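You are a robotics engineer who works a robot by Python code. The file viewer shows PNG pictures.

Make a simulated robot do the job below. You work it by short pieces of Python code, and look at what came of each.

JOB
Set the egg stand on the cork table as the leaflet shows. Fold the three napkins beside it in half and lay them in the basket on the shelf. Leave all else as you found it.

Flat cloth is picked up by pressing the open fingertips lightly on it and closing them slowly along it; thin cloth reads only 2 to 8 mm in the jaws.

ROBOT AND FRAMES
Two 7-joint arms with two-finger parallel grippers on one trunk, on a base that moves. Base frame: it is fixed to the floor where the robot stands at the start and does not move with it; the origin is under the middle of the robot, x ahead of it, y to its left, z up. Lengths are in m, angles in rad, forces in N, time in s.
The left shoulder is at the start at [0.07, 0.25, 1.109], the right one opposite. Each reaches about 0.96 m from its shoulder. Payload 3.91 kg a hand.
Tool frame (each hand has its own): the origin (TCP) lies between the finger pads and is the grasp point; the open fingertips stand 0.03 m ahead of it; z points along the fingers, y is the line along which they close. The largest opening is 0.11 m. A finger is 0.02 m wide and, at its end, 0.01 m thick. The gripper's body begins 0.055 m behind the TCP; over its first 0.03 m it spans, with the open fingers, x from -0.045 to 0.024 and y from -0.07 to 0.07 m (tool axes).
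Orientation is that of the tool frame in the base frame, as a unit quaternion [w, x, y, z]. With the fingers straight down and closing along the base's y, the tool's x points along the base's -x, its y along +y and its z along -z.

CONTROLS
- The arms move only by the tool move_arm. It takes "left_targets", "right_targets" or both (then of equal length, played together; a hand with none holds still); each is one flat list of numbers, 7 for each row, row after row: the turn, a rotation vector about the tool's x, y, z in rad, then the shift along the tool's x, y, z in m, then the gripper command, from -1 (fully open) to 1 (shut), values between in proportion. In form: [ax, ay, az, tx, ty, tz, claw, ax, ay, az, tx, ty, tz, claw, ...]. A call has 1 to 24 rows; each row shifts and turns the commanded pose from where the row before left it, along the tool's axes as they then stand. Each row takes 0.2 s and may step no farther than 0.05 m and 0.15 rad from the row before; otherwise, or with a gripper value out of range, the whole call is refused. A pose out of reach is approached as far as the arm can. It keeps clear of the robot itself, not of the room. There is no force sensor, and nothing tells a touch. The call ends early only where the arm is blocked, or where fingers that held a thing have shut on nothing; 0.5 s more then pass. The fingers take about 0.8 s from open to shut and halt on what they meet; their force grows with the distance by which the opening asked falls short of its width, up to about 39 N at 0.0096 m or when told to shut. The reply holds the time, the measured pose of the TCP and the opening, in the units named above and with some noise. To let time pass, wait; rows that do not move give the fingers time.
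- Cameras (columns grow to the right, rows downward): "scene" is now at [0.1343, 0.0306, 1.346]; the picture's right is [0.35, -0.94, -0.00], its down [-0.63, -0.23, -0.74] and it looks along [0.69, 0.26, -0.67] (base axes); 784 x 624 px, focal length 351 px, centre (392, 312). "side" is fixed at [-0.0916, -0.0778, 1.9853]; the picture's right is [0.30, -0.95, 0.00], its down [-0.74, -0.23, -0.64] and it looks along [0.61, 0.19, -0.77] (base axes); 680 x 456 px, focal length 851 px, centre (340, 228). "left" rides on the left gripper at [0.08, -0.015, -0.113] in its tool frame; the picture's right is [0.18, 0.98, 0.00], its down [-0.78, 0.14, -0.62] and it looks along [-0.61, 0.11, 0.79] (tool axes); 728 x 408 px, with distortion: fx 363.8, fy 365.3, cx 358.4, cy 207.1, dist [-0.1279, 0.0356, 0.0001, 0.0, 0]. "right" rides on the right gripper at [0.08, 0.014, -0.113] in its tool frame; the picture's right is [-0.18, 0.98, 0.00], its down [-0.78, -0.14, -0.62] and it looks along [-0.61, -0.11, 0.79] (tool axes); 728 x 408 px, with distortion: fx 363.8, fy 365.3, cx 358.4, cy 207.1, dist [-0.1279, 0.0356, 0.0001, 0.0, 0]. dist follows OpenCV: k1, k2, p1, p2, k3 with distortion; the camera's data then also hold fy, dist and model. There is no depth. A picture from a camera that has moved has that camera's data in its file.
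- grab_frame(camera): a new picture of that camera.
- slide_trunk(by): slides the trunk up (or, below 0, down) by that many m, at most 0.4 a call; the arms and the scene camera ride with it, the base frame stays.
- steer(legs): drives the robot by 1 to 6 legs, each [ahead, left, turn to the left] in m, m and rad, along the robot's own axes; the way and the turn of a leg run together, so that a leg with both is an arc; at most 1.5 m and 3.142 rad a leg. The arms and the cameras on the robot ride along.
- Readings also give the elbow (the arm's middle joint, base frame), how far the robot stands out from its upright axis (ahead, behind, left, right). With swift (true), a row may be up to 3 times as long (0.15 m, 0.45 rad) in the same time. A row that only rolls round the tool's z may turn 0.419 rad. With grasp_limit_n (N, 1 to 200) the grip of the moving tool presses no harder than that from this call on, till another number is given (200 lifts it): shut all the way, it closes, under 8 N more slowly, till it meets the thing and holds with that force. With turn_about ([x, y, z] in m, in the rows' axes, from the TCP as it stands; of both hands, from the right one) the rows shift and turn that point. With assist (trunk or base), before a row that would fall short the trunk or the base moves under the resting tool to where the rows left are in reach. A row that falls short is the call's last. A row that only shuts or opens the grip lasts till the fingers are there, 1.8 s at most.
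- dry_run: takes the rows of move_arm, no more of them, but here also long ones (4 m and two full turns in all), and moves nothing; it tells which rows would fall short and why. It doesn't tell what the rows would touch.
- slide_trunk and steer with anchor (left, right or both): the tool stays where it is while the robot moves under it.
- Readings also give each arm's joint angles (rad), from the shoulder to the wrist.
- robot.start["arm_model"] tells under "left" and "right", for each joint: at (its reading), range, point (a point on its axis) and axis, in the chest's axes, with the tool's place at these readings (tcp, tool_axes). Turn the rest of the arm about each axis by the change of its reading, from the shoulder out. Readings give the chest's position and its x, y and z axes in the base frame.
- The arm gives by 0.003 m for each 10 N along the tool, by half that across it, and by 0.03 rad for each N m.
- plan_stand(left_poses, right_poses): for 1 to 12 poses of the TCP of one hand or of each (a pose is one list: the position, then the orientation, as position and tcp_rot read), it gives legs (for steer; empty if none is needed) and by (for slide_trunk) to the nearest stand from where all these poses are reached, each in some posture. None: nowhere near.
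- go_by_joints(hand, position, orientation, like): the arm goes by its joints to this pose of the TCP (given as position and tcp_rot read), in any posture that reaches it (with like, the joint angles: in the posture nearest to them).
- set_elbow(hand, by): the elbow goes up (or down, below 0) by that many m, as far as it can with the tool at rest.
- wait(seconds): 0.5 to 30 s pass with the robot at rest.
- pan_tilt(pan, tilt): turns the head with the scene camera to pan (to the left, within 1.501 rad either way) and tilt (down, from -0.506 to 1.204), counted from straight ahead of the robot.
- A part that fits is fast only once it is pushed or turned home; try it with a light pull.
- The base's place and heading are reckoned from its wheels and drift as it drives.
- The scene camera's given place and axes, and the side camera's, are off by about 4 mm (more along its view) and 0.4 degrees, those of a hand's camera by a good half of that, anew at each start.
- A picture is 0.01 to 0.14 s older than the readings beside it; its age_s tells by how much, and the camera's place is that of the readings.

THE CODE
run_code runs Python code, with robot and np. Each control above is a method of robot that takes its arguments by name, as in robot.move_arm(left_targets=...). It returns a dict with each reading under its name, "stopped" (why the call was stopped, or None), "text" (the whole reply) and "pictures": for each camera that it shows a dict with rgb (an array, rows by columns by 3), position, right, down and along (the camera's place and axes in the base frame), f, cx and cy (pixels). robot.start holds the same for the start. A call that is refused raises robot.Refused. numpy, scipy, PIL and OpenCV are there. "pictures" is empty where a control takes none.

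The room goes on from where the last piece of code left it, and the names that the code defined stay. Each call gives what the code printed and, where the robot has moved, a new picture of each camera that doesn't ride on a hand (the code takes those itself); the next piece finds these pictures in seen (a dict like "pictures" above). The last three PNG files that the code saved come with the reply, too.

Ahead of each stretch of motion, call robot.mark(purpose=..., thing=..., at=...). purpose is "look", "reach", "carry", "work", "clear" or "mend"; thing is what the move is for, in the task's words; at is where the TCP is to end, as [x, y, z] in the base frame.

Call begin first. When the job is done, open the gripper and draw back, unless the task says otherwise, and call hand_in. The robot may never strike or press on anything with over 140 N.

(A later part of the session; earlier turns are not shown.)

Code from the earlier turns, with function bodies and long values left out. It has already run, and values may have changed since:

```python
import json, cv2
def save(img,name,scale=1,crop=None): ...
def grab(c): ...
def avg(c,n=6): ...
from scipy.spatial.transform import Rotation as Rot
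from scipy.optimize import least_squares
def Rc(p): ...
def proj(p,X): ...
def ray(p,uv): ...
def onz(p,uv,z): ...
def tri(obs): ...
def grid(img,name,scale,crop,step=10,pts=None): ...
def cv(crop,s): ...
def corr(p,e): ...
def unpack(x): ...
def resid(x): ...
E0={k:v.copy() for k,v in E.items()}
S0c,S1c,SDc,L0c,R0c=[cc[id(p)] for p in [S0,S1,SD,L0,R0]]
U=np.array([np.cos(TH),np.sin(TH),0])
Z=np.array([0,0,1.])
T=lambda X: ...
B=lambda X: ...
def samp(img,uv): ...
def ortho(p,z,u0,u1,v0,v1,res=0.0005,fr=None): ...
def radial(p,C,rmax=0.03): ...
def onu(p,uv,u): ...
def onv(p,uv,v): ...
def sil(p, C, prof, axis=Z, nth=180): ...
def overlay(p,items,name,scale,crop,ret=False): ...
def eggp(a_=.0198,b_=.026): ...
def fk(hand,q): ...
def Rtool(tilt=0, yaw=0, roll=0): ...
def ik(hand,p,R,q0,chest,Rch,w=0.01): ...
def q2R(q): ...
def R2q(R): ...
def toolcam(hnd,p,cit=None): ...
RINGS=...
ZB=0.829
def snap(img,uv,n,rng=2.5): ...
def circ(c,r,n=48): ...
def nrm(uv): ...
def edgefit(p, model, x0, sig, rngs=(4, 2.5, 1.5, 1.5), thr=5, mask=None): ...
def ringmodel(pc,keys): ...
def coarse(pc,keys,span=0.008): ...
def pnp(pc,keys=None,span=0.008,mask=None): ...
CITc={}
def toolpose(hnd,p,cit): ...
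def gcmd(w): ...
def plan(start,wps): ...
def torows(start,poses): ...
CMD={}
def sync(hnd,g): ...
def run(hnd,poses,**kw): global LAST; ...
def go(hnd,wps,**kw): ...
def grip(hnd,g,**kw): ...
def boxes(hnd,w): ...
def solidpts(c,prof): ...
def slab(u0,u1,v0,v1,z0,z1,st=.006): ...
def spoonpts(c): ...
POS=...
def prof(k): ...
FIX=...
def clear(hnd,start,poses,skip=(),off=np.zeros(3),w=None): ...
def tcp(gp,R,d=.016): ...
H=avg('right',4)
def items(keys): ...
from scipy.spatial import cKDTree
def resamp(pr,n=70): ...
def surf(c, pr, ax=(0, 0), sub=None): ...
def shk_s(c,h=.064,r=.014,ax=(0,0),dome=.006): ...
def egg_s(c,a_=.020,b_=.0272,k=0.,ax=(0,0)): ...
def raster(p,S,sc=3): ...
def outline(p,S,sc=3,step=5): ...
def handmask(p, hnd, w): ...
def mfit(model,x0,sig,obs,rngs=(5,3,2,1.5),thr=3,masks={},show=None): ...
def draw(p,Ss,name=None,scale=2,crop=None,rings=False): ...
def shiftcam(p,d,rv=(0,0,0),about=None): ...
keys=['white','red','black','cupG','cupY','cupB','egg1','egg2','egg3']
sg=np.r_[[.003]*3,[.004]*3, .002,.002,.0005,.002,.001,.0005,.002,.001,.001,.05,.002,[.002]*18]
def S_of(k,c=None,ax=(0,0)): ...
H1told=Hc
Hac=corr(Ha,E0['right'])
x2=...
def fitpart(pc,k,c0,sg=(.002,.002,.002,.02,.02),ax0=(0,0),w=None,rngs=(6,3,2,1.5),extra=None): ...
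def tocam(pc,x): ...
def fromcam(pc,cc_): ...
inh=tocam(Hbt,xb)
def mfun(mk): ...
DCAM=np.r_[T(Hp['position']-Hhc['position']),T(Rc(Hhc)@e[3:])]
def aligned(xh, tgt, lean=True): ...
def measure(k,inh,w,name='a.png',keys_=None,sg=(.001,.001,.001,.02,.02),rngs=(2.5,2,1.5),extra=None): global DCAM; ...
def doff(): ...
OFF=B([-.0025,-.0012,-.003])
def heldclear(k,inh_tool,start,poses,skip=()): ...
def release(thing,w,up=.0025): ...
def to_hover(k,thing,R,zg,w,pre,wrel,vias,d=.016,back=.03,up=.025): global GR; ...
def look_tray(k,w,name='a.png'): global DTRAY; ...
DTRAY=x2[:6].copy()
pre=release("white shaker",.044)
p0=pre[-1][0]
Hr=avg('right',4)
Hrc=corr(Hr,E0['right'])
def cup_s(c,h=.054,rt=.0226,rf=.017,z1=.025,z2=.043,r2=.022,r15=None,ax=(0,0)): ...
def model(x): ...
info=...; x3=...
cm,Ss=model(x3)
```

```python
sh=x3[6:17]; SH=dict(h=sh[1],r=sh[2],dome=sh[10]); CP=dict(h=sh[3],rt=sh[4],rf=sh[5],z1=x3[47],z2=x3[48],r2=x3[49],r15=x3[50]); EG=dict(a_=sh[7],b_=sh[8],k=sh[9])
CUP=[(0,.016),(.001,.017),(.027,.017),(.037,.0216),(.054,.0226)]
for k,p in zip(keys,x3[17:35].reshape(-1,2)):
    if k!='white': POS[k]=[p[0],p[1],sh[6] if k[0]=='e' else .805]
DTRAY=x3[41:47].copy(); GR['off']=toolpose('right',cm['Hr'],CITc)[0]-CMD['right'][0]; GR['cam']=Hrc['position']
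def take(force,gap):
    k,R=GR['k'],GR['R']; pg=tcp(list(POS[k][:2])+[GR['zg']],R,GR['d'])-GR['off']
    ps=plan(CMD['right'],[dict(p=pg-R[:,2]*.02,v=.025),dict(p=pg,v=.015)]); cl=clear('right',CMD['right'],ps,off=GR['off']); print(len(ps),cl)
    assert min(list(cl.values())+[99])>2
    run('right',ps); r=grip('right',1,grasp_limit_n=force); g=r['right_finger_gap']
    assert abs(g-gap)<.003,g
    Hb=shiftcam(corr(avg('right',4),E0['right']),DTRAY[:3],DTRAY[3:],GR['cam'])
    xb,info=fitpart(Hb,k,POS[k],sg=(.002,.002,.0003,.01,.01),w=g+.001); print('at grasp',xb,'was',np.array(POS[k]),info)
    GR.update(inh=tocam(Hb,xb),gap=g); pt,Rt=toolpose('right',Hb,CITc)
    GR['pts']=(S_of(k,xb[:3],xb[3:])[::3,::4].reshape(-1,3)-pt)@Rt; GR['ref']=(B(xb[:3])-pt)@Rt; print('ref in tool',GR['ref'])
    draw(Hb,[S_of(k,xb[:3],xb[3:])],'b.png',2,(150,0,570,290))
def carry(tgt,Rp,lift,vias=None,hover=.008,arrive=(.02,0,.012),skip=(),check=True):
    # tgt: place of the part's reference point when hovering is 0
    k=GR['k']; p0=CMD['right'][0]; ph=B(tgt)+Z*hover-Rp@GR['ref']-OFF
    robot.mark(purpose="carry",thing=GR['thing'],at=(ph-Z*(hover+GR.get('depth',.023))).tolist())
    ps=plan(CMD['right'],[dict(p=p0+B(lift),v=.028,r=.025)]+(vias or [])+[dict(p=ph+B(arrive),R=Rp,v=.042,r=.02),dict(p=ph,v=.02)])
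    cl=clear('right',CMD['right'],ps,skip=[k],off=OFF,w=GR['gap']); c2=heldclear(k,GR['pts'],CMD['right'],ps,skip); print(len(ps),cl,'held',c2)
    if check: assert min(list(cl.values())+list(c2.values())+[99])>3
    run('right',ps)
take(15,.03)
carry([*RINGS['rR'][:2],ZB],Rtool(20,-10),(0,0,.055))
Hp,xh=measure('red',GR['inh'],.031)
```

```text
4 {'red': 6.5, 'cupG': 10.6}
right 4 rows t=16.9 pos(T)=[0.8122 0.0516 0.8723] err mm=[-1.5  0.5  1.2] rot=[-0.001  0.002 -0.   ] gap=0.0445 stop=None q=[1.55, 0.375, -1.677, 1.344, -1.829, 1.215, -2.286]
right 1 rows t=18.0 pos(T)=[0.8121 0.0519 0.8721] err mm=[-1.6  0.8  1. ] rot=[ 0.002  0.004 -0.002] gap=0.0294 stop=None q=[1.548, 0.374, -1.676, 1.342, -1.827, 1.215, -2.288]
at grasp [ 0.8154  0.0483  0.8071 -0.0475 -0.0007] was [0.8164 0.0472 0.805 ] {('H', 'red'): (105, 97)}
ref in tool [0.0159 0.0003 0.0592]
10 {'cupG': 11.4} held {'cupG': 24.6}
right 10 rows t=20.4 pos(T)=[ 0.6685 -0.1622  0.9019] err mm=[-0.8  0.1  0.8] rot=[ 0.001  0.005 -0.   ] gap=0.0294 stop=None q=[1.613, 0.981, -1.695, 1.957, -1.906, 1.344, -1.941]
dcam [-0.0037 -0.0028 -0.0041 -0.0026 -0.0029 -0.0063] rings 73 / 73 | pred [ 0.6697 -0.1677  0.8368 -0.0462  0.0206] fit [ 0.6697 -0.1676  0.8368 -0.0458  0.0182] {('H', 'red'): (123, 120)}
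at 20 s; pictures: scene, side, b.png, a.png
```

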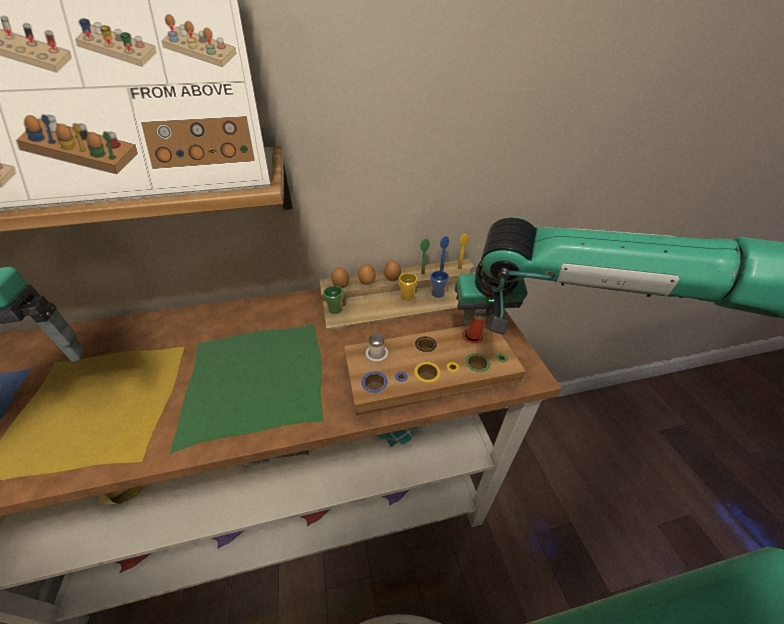

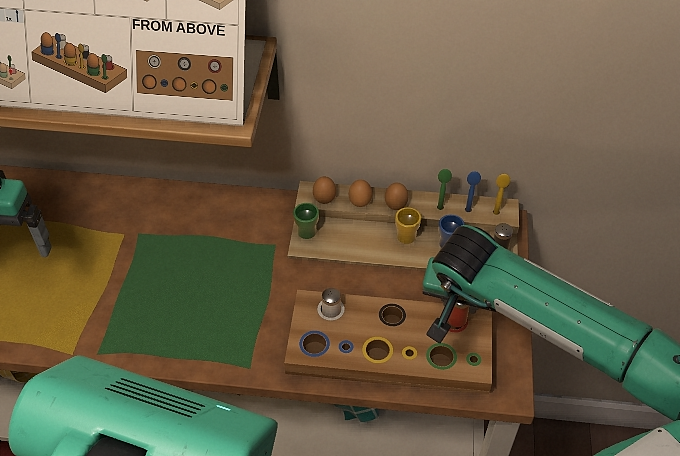

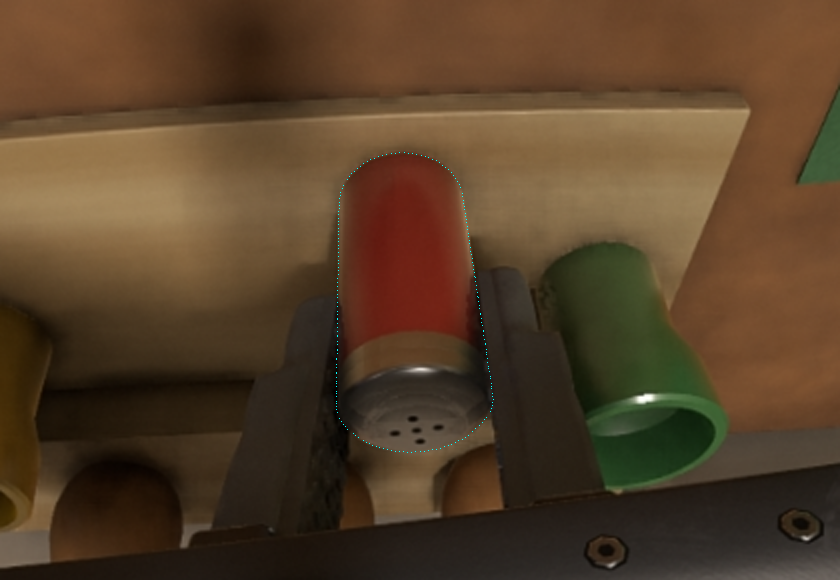

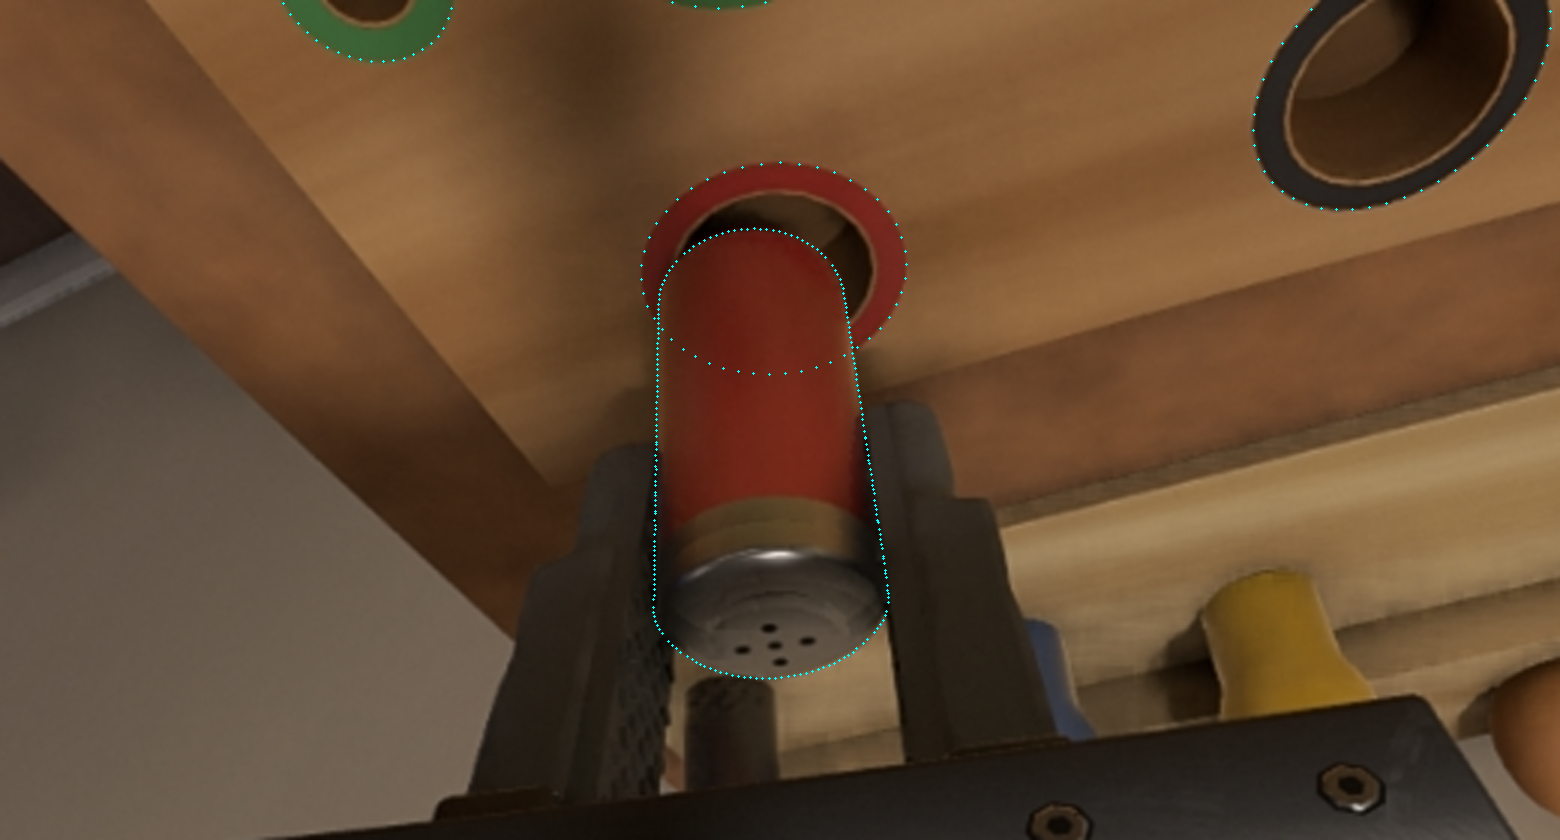

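```python
inhW=inh
xw=fromcam(Hp,inhW); print(xw)
xh2,i2=fitpart(Hp,'red',xw[:3],sg=(.001,.001,.0002,.002,.002),ax0=xw[3:],w=.031,rngs=(2.5,2,1.5)); print(xh2,i2)
def m(x): return {'H':Hp},{'red':shk_s(x[:3],h=x[6],r=x[5],dome=SH['dome'],ax=xw[3:])}
xx,i3=mfit(m,np.r_[xw[:3],0,0,.015,.0654],[.001,.001,.0002,1,1,.0005,.001],[('H',['red'])],masks={'H':handmask(Hp,'right',.031)},rngs=(2.5,2,1.5)); print(xx,i3)
```

```text
[ 0.6702 -0.168   0.8356 -0.0115  0.0139]
[ 0.67   -0.1678  0.8357 -0.0126  0.0095] {('H', 'red'): (127, 123)}
[ 0.6703 -0.1679  0.8356  0.      0.      0.0152  0.0652] {('H', 'red'): (127, 119)}
at 20 s; pictures: none, as the robot has not moved
```

```python
def insert(xh,ring,depth=.0232,press=.0015):
    p1,R1=aligned(xh,[*RINGS[ring][:2],ZB])
    zs=[.0035,.0012,-.004,-.012,-.019,-depth,-depth-press]
    run('right',[(p1+Z*z,R1,1) for z in zs])
GR['inh']=tocam(Hp,xh2)
insert(xh2,'rR')
Hp,xh=measure('red',GR['inh'],.031,sg=(.001,.001,.002,.005,.005))
```

```text
right 7 rows t=22.0 pos(T)=[ 0.6708 -0.1594  0.8735] err mm=[-1.4 -0.1  3.8] rot=[-0.002 -0.004 -0.001] gap=0.0294 stop=None q=[1.562, 0.967, -1.71, 1.936, -1.946, 1.3, -1.929]
dcam [-0.0037 -0.0031 -0.0042 -0.001  -0.0008 -0.0057] rings 94 / 97 | pred [ 0.6719 -0.1647  0.8066 -0.0068  0.0016] fit [ 0.6715 -0.1646  0.8069 -0.0068  0.0026] {('H', 'red'): (56, 44)}
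at 22 s; pictures: scene, side, a.png
```

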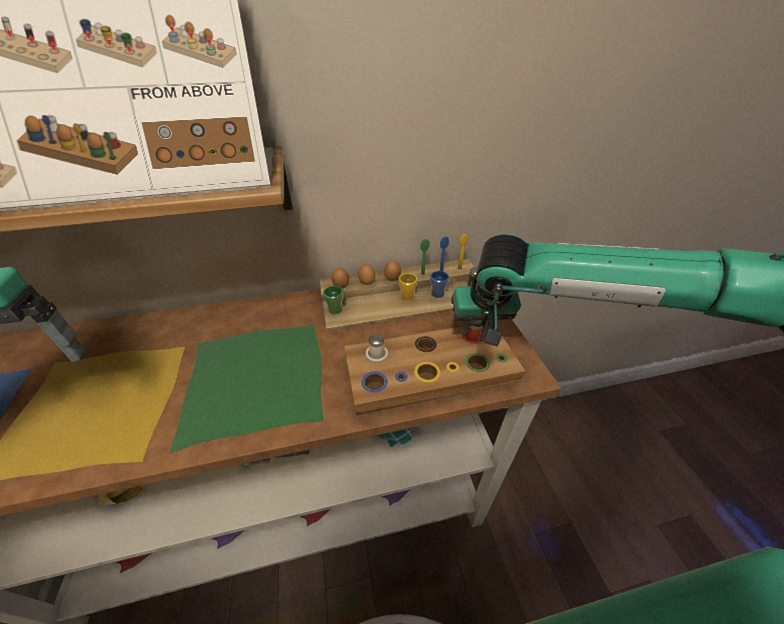

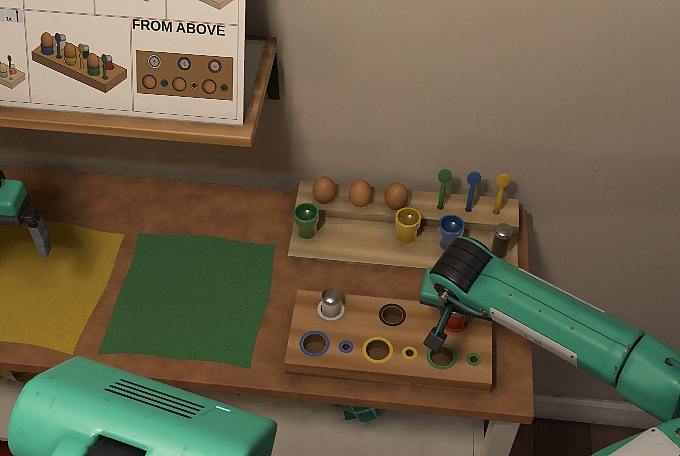

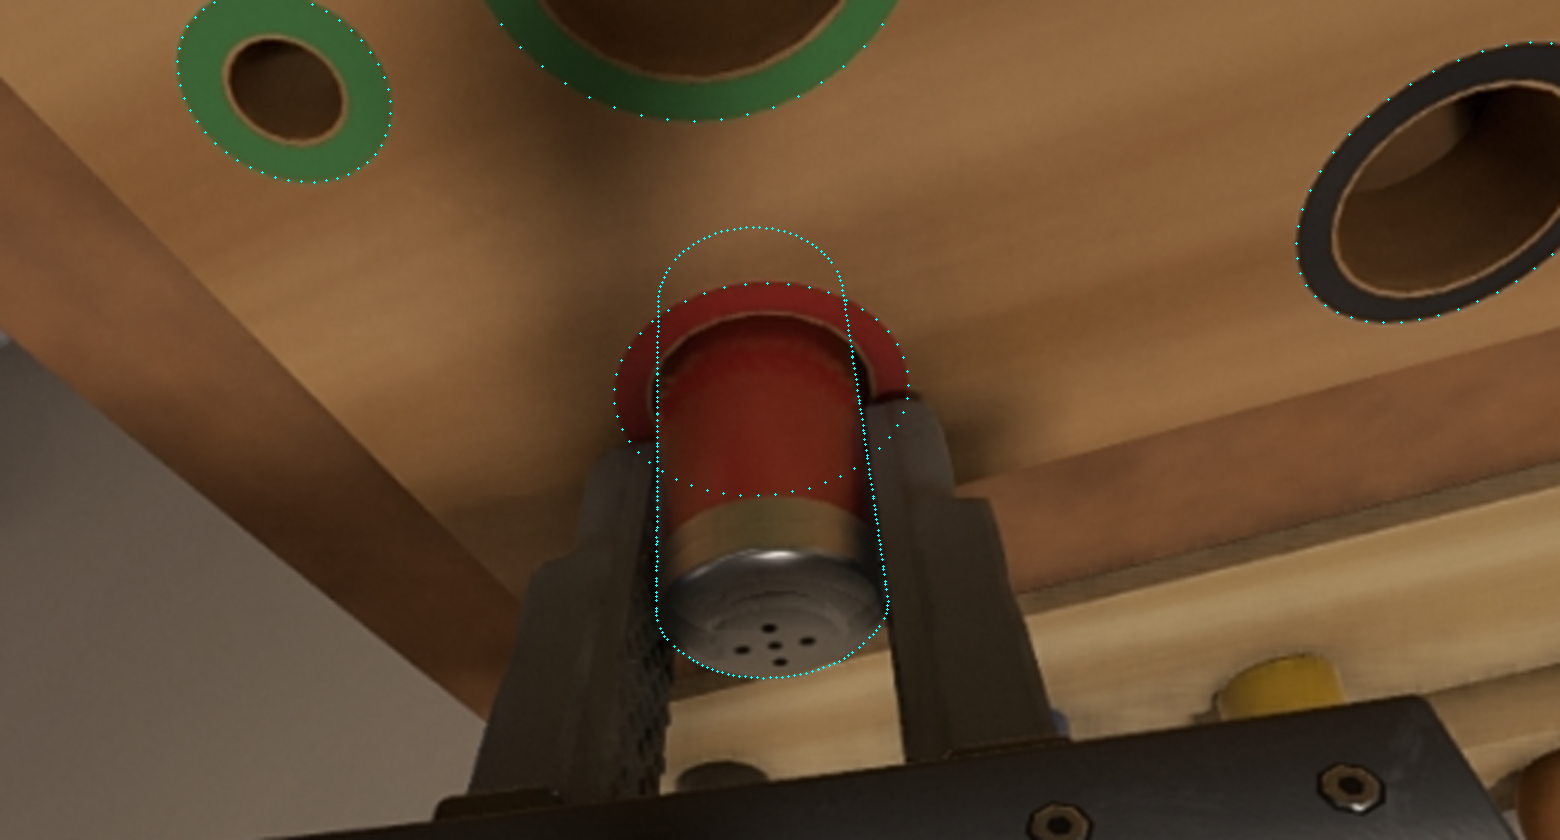

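```python
OFF=B([-.0042,-.0035,-.003])
def take(force,gap,sg=(.002,.002,.00005,.002,.002)):
    k,R=GR['k'],GR['R']; pg=tcp(list(POS[k][:2])+[GR['zg']],R,GR['d'])-GR['off']
    ps=plan(CMD['right'],[dict(p=pg-R[:,2]*.02,v=.025),dict(p=pg,v=.015)]); cl=clear('right',CMD['right'],ps,off=GR['off']); print(len(ps),cl)
    assert min(list(cl.values())+[99])>2
    run('right',ps); r=grip('right',1,grasp_limit_n=force); g=r['right_finger_gap']
    assert abs(g-gap)<.003,g
    Hb=shiftcam(corr(avg('right',4),E0['right']),DTRAY[:3],DTRAY[3:],GR['cam'])
    xb,info=fitpart(Hb,k,POS[k],sg=sg,w=g+.001); print('at grasp',xb,'was',np.array(POS[k]),info)
    GR.update(inh=tocam(Hb,xb),gap=g); pt,Rt=toolpose('right',Hb,CITc)
    GR['pts']=(S_of(k,xb[:3],xb[3:])[::3,::4].reshape(-1,3)-pt)@Rt; GR['ref']=(B(xb[:3])-pt)@Rt; print('ref in tool',GR['ref'])
    draw(Hb,[S_of(k,xb[:3],xb[3:])],'b.png',2,(150,0,570,290))
pre=release("red shaker",.044); POS['red']=[.6721,-.1641,.806]
p0=pre[-1][0]; DTRAY=np.array([-.0035,-.0035,-.0035,-.002,-.001,-.005])
to_hover('black',"black shaker",Rtool(20,-10),.853,.044,pre,.044,[dict(p=p0+Z*.055+U*.005,v=.028,r=.025)])
```

```text
right 2 rows t=22.9 pos(T)=[ 0.6715 -0.1589  0.8725] err mm=[-0.7  0.4  0.3] rot=[-0.002 -0.002 -0.001] gap=0.0445 stop=None q=[1.562, 0.965, -1.71, 1.936, -1.948, 1.3, -1.929]
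7 {'board': 12.9, 'red': 6.0}
right 7 rows t=24.7 pos(T)=[ 0.8306 -0.2334  0.9244] err mm=[-0.7  0.1  0.2] rot=[ 0.006 -0.002 -0.001] gap=0.0445 stop=None q=[1.623, 0.792, -1.669, 1.332, -1.754, 1.253, -2.389]
dtray [-0.0036 -0.0037 -0.0034 -0.0039 -0.0022 -0.0039 -0.0002  0.0004] off [-0.0045 -0.0055 -0.0033] {'black': (147, 113), 'cupB': (138, 114), 'cupY': (89, 87), 'egg3': (78, 78)}
at 25 s; pictures: scene, side, a.png
```

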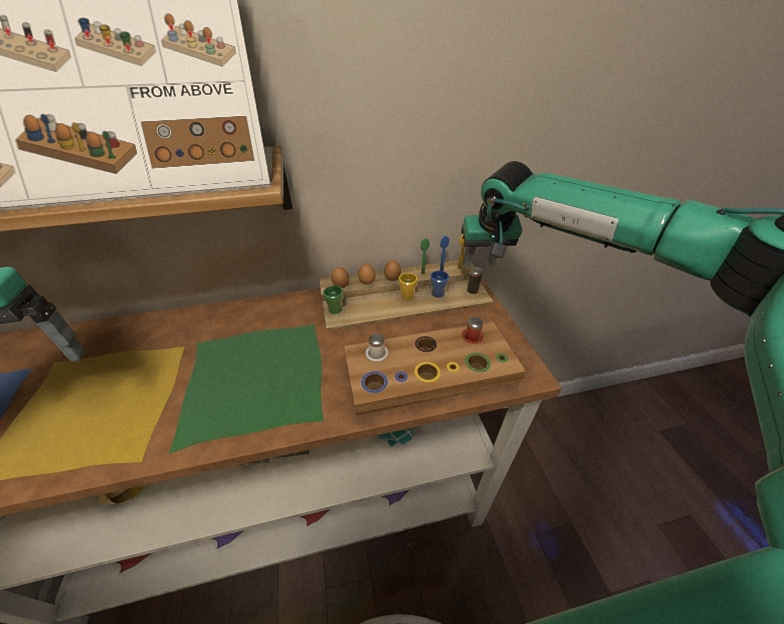

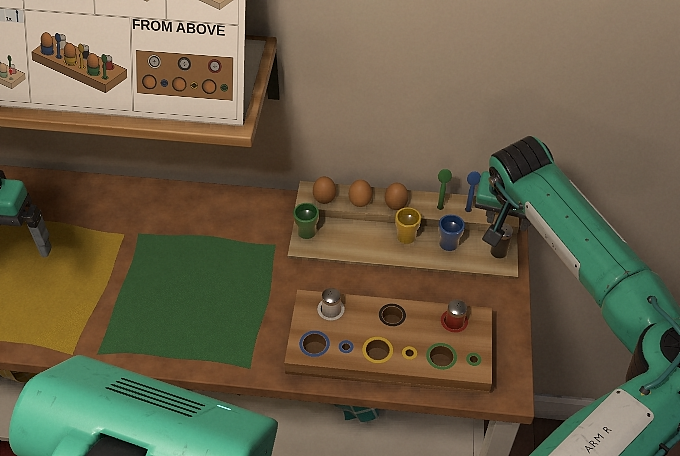

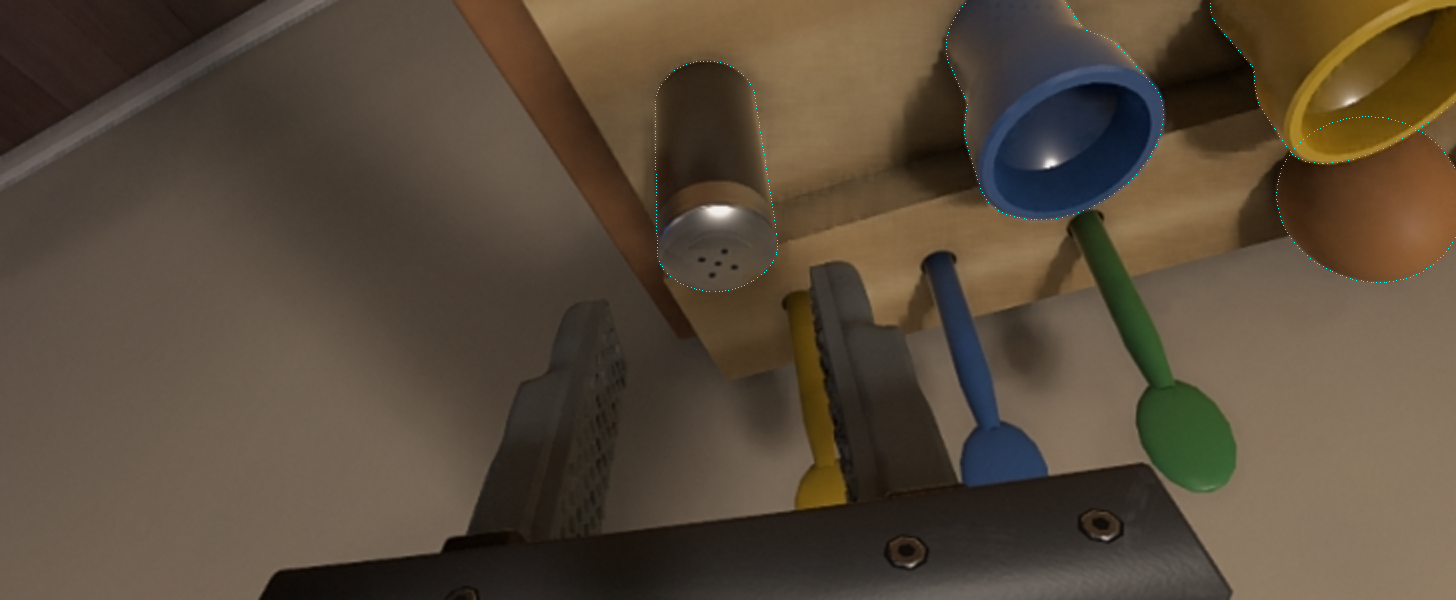

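```python
VSP=[shiftcam(corr(avg('right',4),E0['right']),DTRAY[:3],DTRAY[3:]), cm['Hr']]
take(15,.03)
OFF=B([-.004,-.003,-.0035])
carry([*RINGS['rK'][:2],ZB],Rtool(20,-10),(0,0,.055),arrive=(.02,-.012,.012))
Hp,xh=measure('black',GR['inh'],.031,sg=(.001,.001,.0002,.003,.003))
```

```text
4 {'black': 6.8}
right 4 rows t=26.0 pos(T)=[ 0.8405 -0.2328  0.8716] err mm=[-1.   0.1  0.3] rot=[ 0.004 -0.001 -0.002] gap=0.0445 stop=None q=[1.546, 0.761, -1.681, 1.276, -1.785, 1.173, -2.391]
right 1 rows t=27.1 pos(T)=[ 0.8406 -0.2327  0.8716] err mm=[-1.   0.2  0.3] rot=[ 0.002  0.003 -0.002] gap=0.0294 stop=None q=[1.546, 0.759, -1.682, 1.272, -1.784, 1.176, -2.393]
at grasp [ 0.8428 -0.2394  0.805   0.0322 -0.0004] was [ 0.8425 -0.2393  0.805 ] {('H', 'black'): (108, 81)}
ref in tool [0.0162 0.0003 0.0614]
10 {} held {}
right 10 rows t=29.5 pos(T)=[ 0.6689 -0.0595  0.9041] err mm=[-1.4 -0.2  0.4] rot=[ 0.002  0.001 -0.002] gap=0.0294 stop=None q=[1.625, 0.754, -1.703, 1.944, -1.916, 1.4, -1.733]
dcam [-0.0032 -0.0019 -0.004  -0.0024 -0.0027 -0.0046] rings 148 / 149 | pred [ 0.6716 -0.0641  0.8368  0.0303 -0.0008] fit [ 0.6708 -0.0639  0.8388 -0.0356  0.0131] {('H', 'black'): (112, 104)}
at 29 s; pictures: scene, side, b.png, a.png
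```

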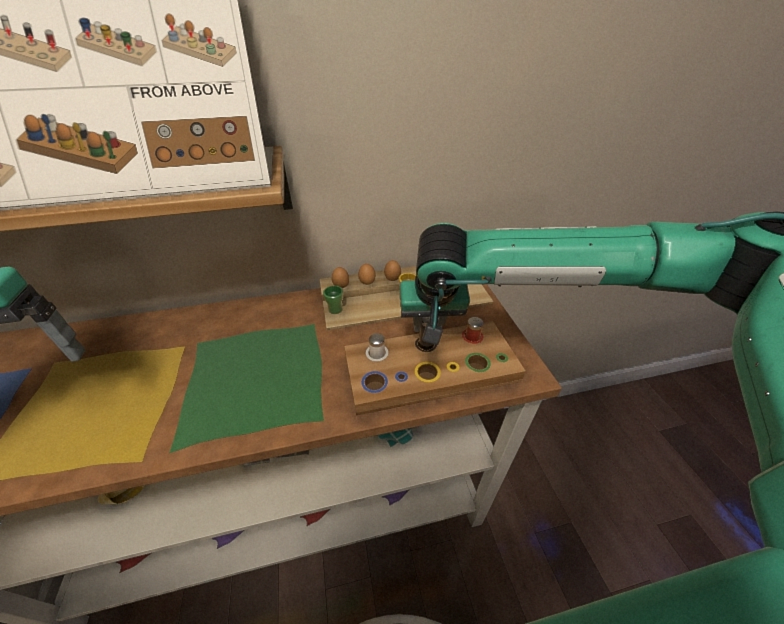

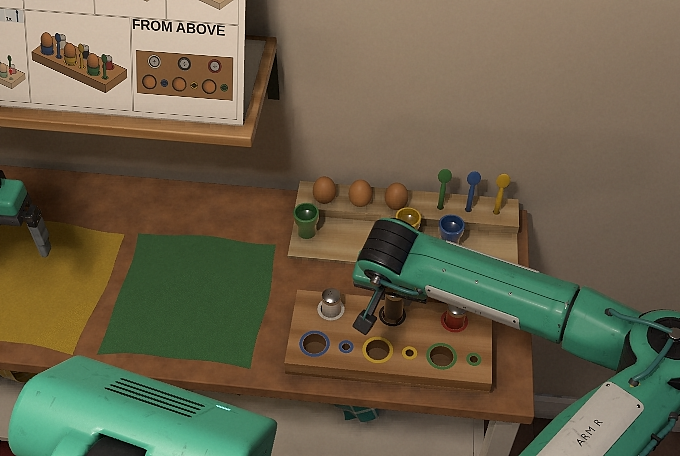

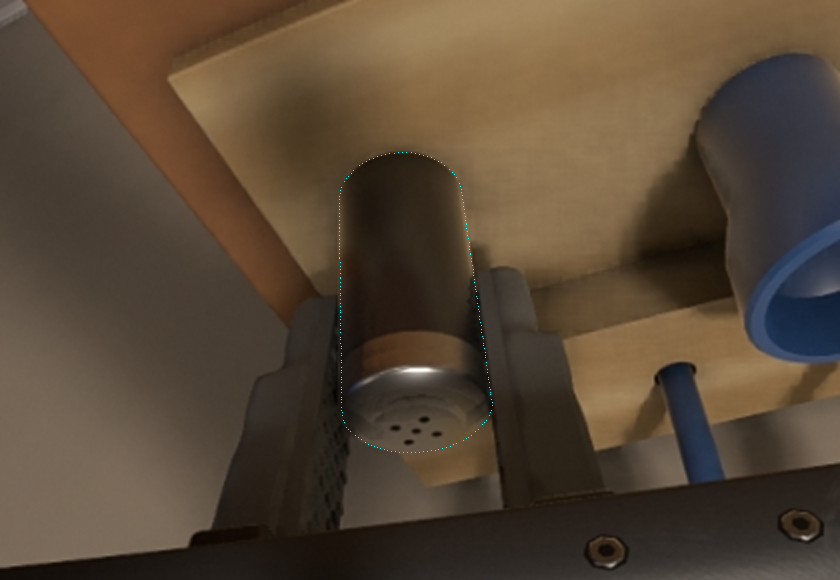

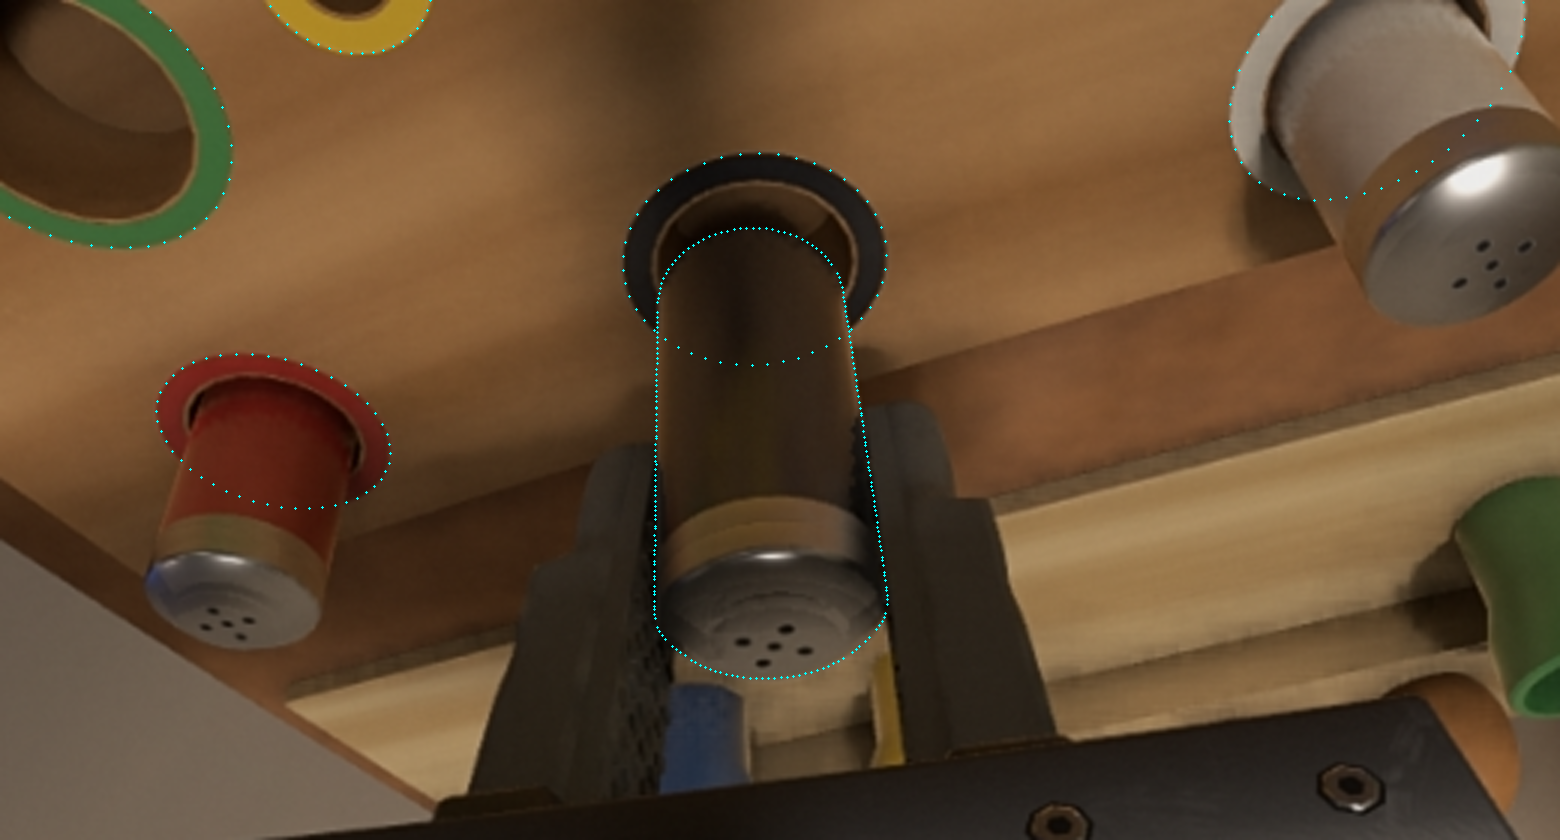

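```python
def rob(r,c): return np.sign(r)*c*np.sqrt(np.log1p((r/c)**2))
def mfit(model,x0,sig,obs,rngs=(5,3,2,1.5),thr=3,masks={}):
    x0=np.array(x0,float); x=x0.copy(); sig=np.array(sig,float)
    for rg in rngs:
        cams_,Ss=model(x); data=[]
        for ck,sks in obs:
            p=cams_[ck]; img=p['rgb'].astype(float); H_,W_=img.shape[:2]
            order=sorted(sks,key=lambda k:np.linalg.norm(Ss[k].reshape(-1,3).mean(0)-p['position'])); occ=masks.get(ck,np.zeros((H_,W_),bool)).copy()
            for k in order:
                idx,n=outline(p,Ss[k])
                if len(idx):
                    uv=proj(p,Ss[k].reshape(-1,3)[idx]); off,g=snap(img,uv,n,rg if 'dist' in p else min(rg,2))
                    ok=(g>thr)&~occ[np.clip(uv[:,1].round().astype(int),0,H_-1),np.clip(uv[:,0].round().astype(int),0,W_-1)]
                    data.append((ck,k,idx[ok],n[ok],(uv+off[:,None]*n)[ok]))
                occ|=cv2.dilate(raster(p,Ss[k],1)[0],np.ones((3,3),np.uint8))>0
        cs=1.0 if rg<3 else 2.5
        def f(y):
            c2,S2_=model(x0+y*sig)
            return np.concatenate([.5*rob(((proj(c2[ck],S2_[k].reshape(-1,3)[idx])-tg)*n).sum(1)/.6,cs) for ck,k,idx,n,tg in data if len(idx)]+[y])
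        s=least_squares(f,(x-x0)/sig,max_nfev=20); x=x0+s.x*sig
    cams_,Ss=model(x); info={}
    for ck,k,idx,n,tg in data:
        if len(idx):
            e=((proj(cams_[ck],Ss[k].reshape(-1,3)[idx])-tg)*n).sum(1); info[ck,k]=(len(e),int((np.abs(e)<.7).sum()))
    return x,info
xw=fromcam(Hp,inhW); print(xw)
xh2,i2=fitpart(Hp,'black',xw[:3],sg=(.001,.001,.0002,.002,.002),ax0=xw[3:],w=.031,rngs=(2.5,2,1.5)); print(xh2,i2)
assert np.abs(xh2[:3]-xw[:3]).max()<.0007
GR['inh']=tocam(Hp,xh2)
insert(xh2,'rK')
Hp,xh=measure('black',GR['inh'],.031,sg=(.001,.001,.002,.005,.005))
```

```text
[ 0.6716 -0.0643  0.8378 -0.0162  0.0126]
[ 0.6713 -0.0642  0.8379 -0.0161  0.0123] {('H', 'black'): (122, 102)}
right 7 rows t=31.0 pos(T)=[ 0.6713 -0.0589  0.8732] err mm=[-1.   0.2  3. ] rot=[ 0.003 -0.001 -0.002] gap=0.0294 stop=None q=[1.573, 0.747, -1.719, 1.92, -1.953, 1.354, -1.731]
dcam [-0.0032 -0.0021 -0.0043 -0.0027 -0.0016 -0.005 ] rings 169 / 177 | pred [ 0.6725 -0.063   0.8063 -0.0017  0.0003] fit [ 0.6723 -0.063   0.8066 -0.0017  0.0006] {('H', 'black'): (53, 46)}
at 31 s; pictures: scene, side, a.png
```

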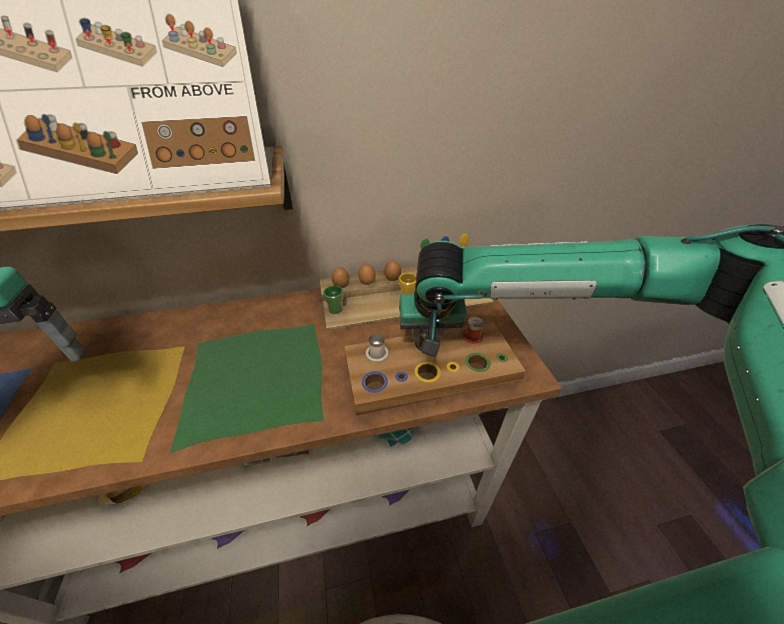

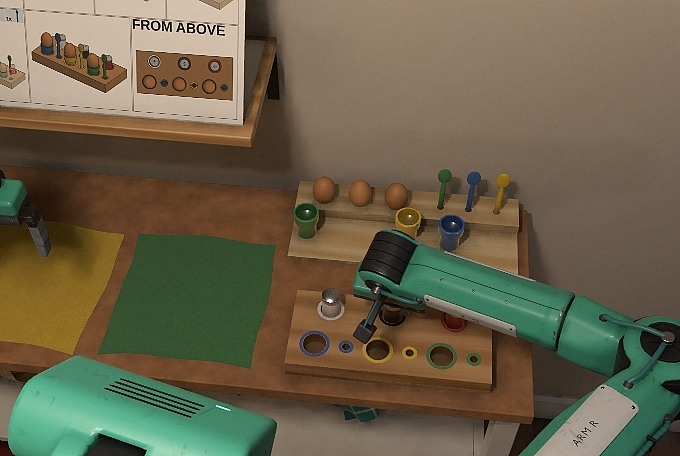

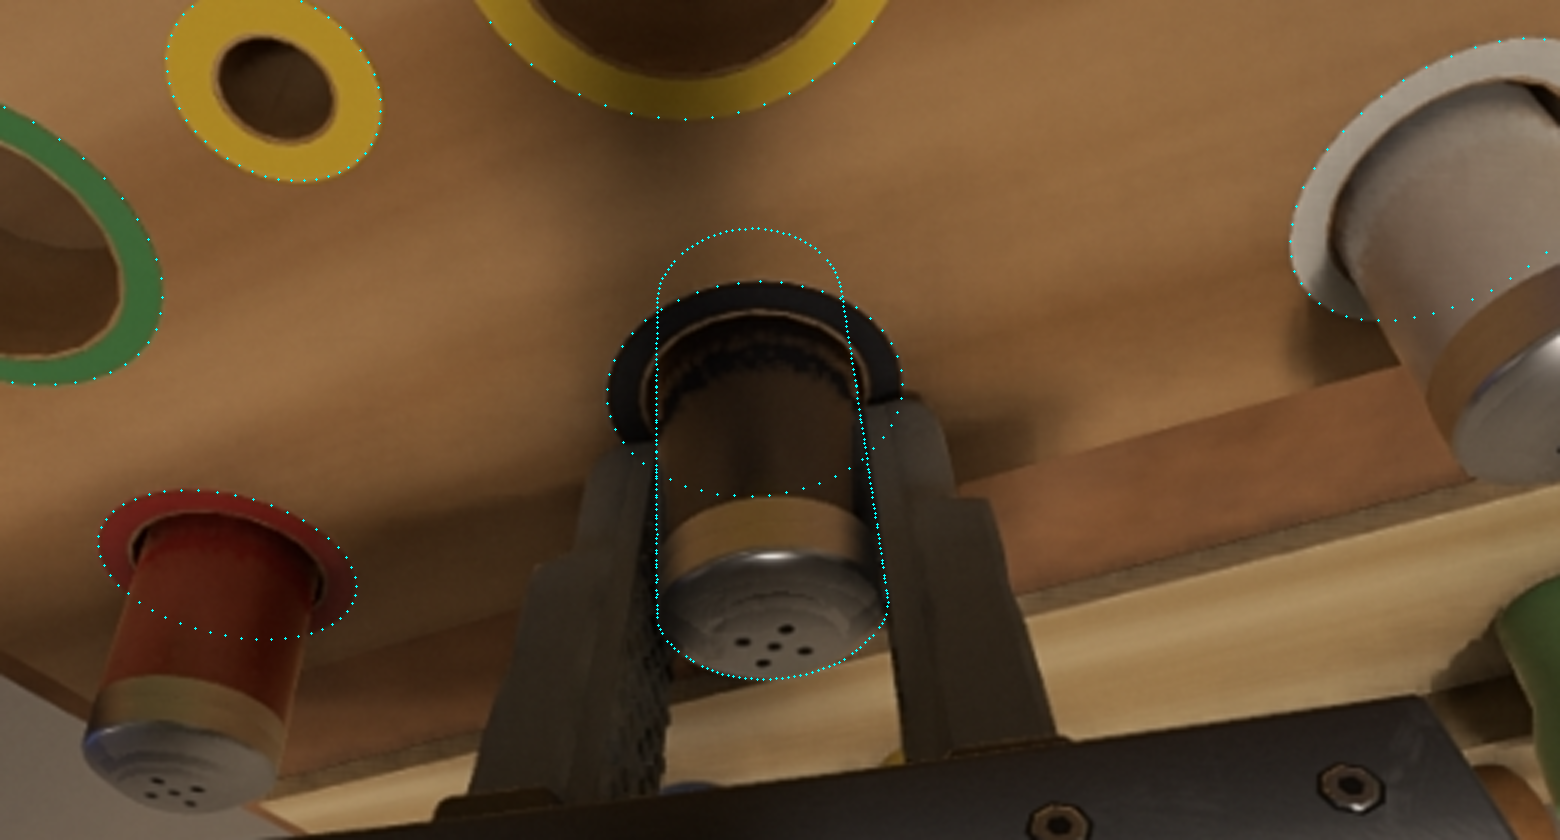

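```python
pre=release("black shaker",.046); POS['black']=[.6721,-.0631,.806]
p0=pre[-1][0]; DTRAY=np.array([-.0025,-.003,-.0035,-.002,-.001,-.004]); OFF=B([-.0035,-.004,-.003])
to_hover('cupY',"yellow egg cup",Rtool(20,0),.855,.06,pre,.046,[dict(p=p0+Z*.055+U*.005,v=.028,r=.025)],d=.014)
```

```text
right 2 rows t=31.7 pos(T)=[ 0.6717 -0.0595  0.8731] err mm=[-0.6 -0.4  0.4] rot=[ 0.    -0.001 -0.001] gap=0.0465 stop=None q=[1.573, 0.747, -1.721, 1.92, -1.953, 1.356, -1.733]
7 {'board': 13.3, 'black': 7.7}
right 7 rows t=33.6 pos(T)=[ 0.8456 -0.0707  0.9249] err mm=[-1.   0.4  0.6] rot=[0.001 0.002 0.   ] gap=0.0585 stop=None q=[1.614, 0.536, -1.649, 1.295, -1.768, 1.274, -2.346]
dtray [-0.0023 -0.0037 -0.0039 -0.0011 -0.0016 -0.0036  0.0002 -0.0001] off [-0.0032 -0.0054 -0.0038] {'cupY': (182, 178), 'cupB': (160, 150), 'egg3': (62, 59), 'egg2': (110, 104), 'cupG': (67, 63), 'egg1': (129, 120)}
at 34 s; pictures: scene, side, a.png
```

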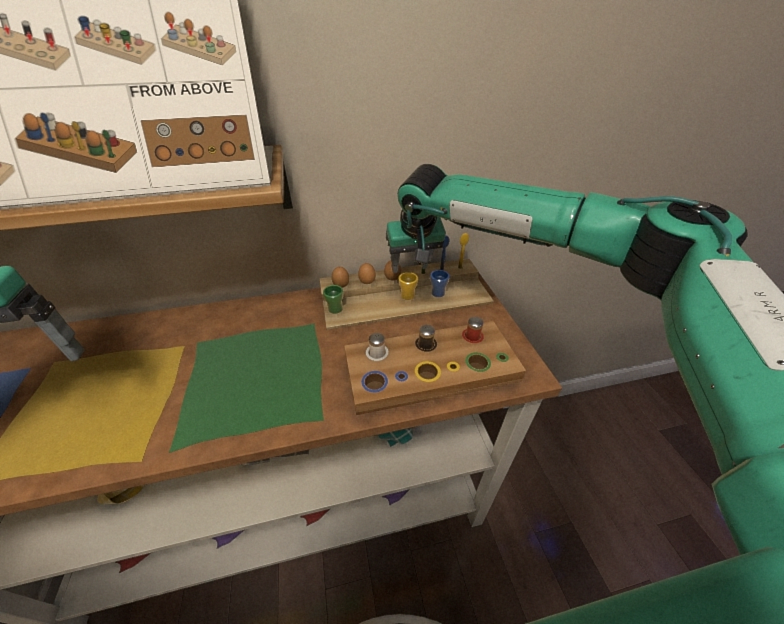

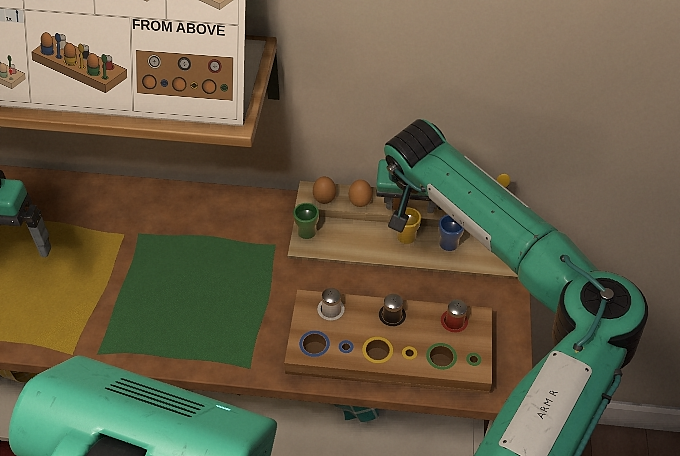

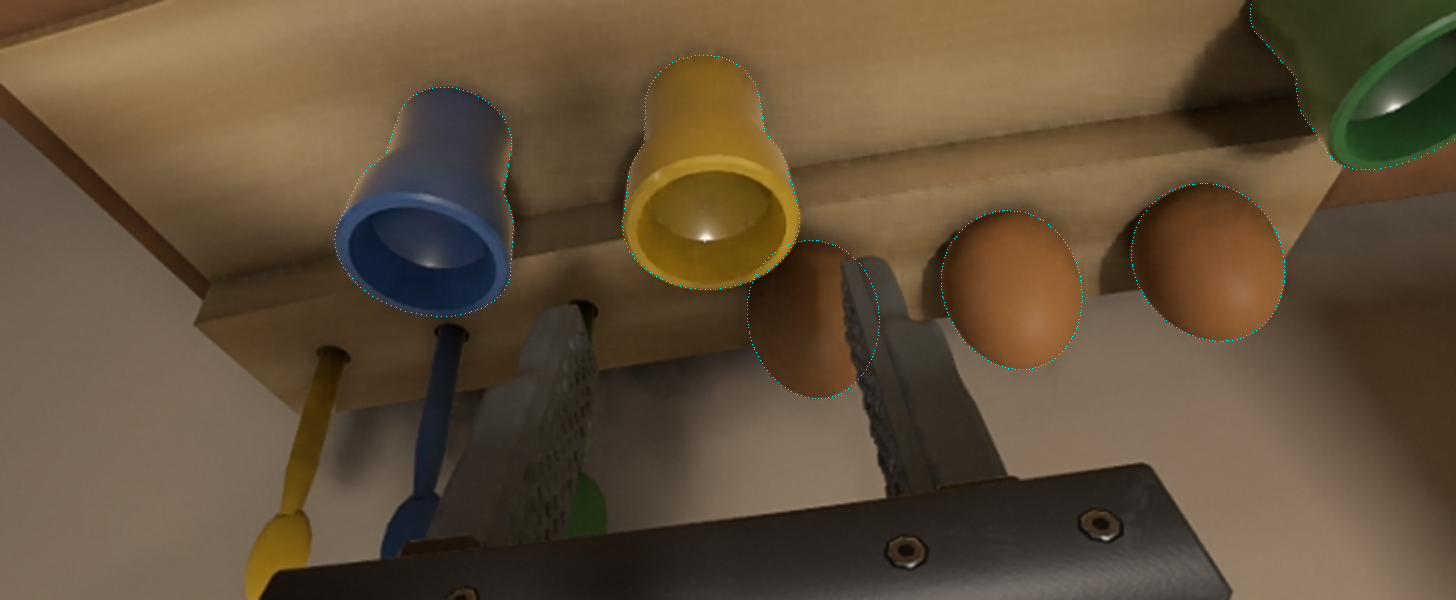

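```python
VSP.append(shiftcam(corr(avg('right',4),E0['right']),DTRAY[:3],DTRAY[3:]))
take(15,.0445)
OFF=B([-.004,-.003,-.0035])
carry([*RINGS['rY'][:2],ZB],Rtool(20,0),(-.012,0,.085),arrive=(0,0,.055))
Hp,xh=measure('cupY',GR['inh'],.046,sg=(.001,.001,.0002,.003,.003))
```

```text
4 {'cupY': 7.3, 'cupB': 8.9}
right 4 rows t=34.8 pos(T)=[ 0.8558 -0.0699  0.8723] err mm=[-0.9 -0.1  0.4] rot=[-0.001 -0.     0.   ] gap=0.0585 stop=None q=[1.543, 0.506, -1.669, 1.236, -1.806, 1.197, -2.354]
right 1 rows t=35.9 pos(T)=[ 0.8556 -0.0697  0.8722] err mm=[-1.1  0.2  0.3] rot=[ 0.006  0.001 -0.001] gap=0.044 stop=None q=[1.541, 0.508, -1.667, 1.236, -1.801, 1.197, -2.356]
at grasp [ 0.8589 -0.0749  0.805   0.     -0.0004] was [ 0.8583 -0.0752  0.805 ] {('H', 'cupY'): (133, 121)}
ref in tool [0.0168 0.0002 0.0611]
13 {} held {'black': 20.1, 'egg3': 21.4}
right 13 rows t=38.9 pos(T)=[ 0.601  -0.0424  0.9036] err mm=[-1.2 -0.1 -0. ] rot=[ 0.005 -0.001 -0.001] gap=0.044 stop=None q=[1.628, 0.806, -1.71, 2.154, -1.939, 1.391, -1.747]
dcam [-0.0035 -0.0021 -0.0034 -0.0014  0.0008 -0.0052] rings 263 / 263 | pred [ 0.6025 -0.0463  0.8365  0.0014  0.0008] fit [ 0.6022 -0.0463  0.8367  0.0021 -0.0003] {('H', 'cupY'): (144, 143)}
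at 39 s; pictures: scene, side, b.png, a.png
```

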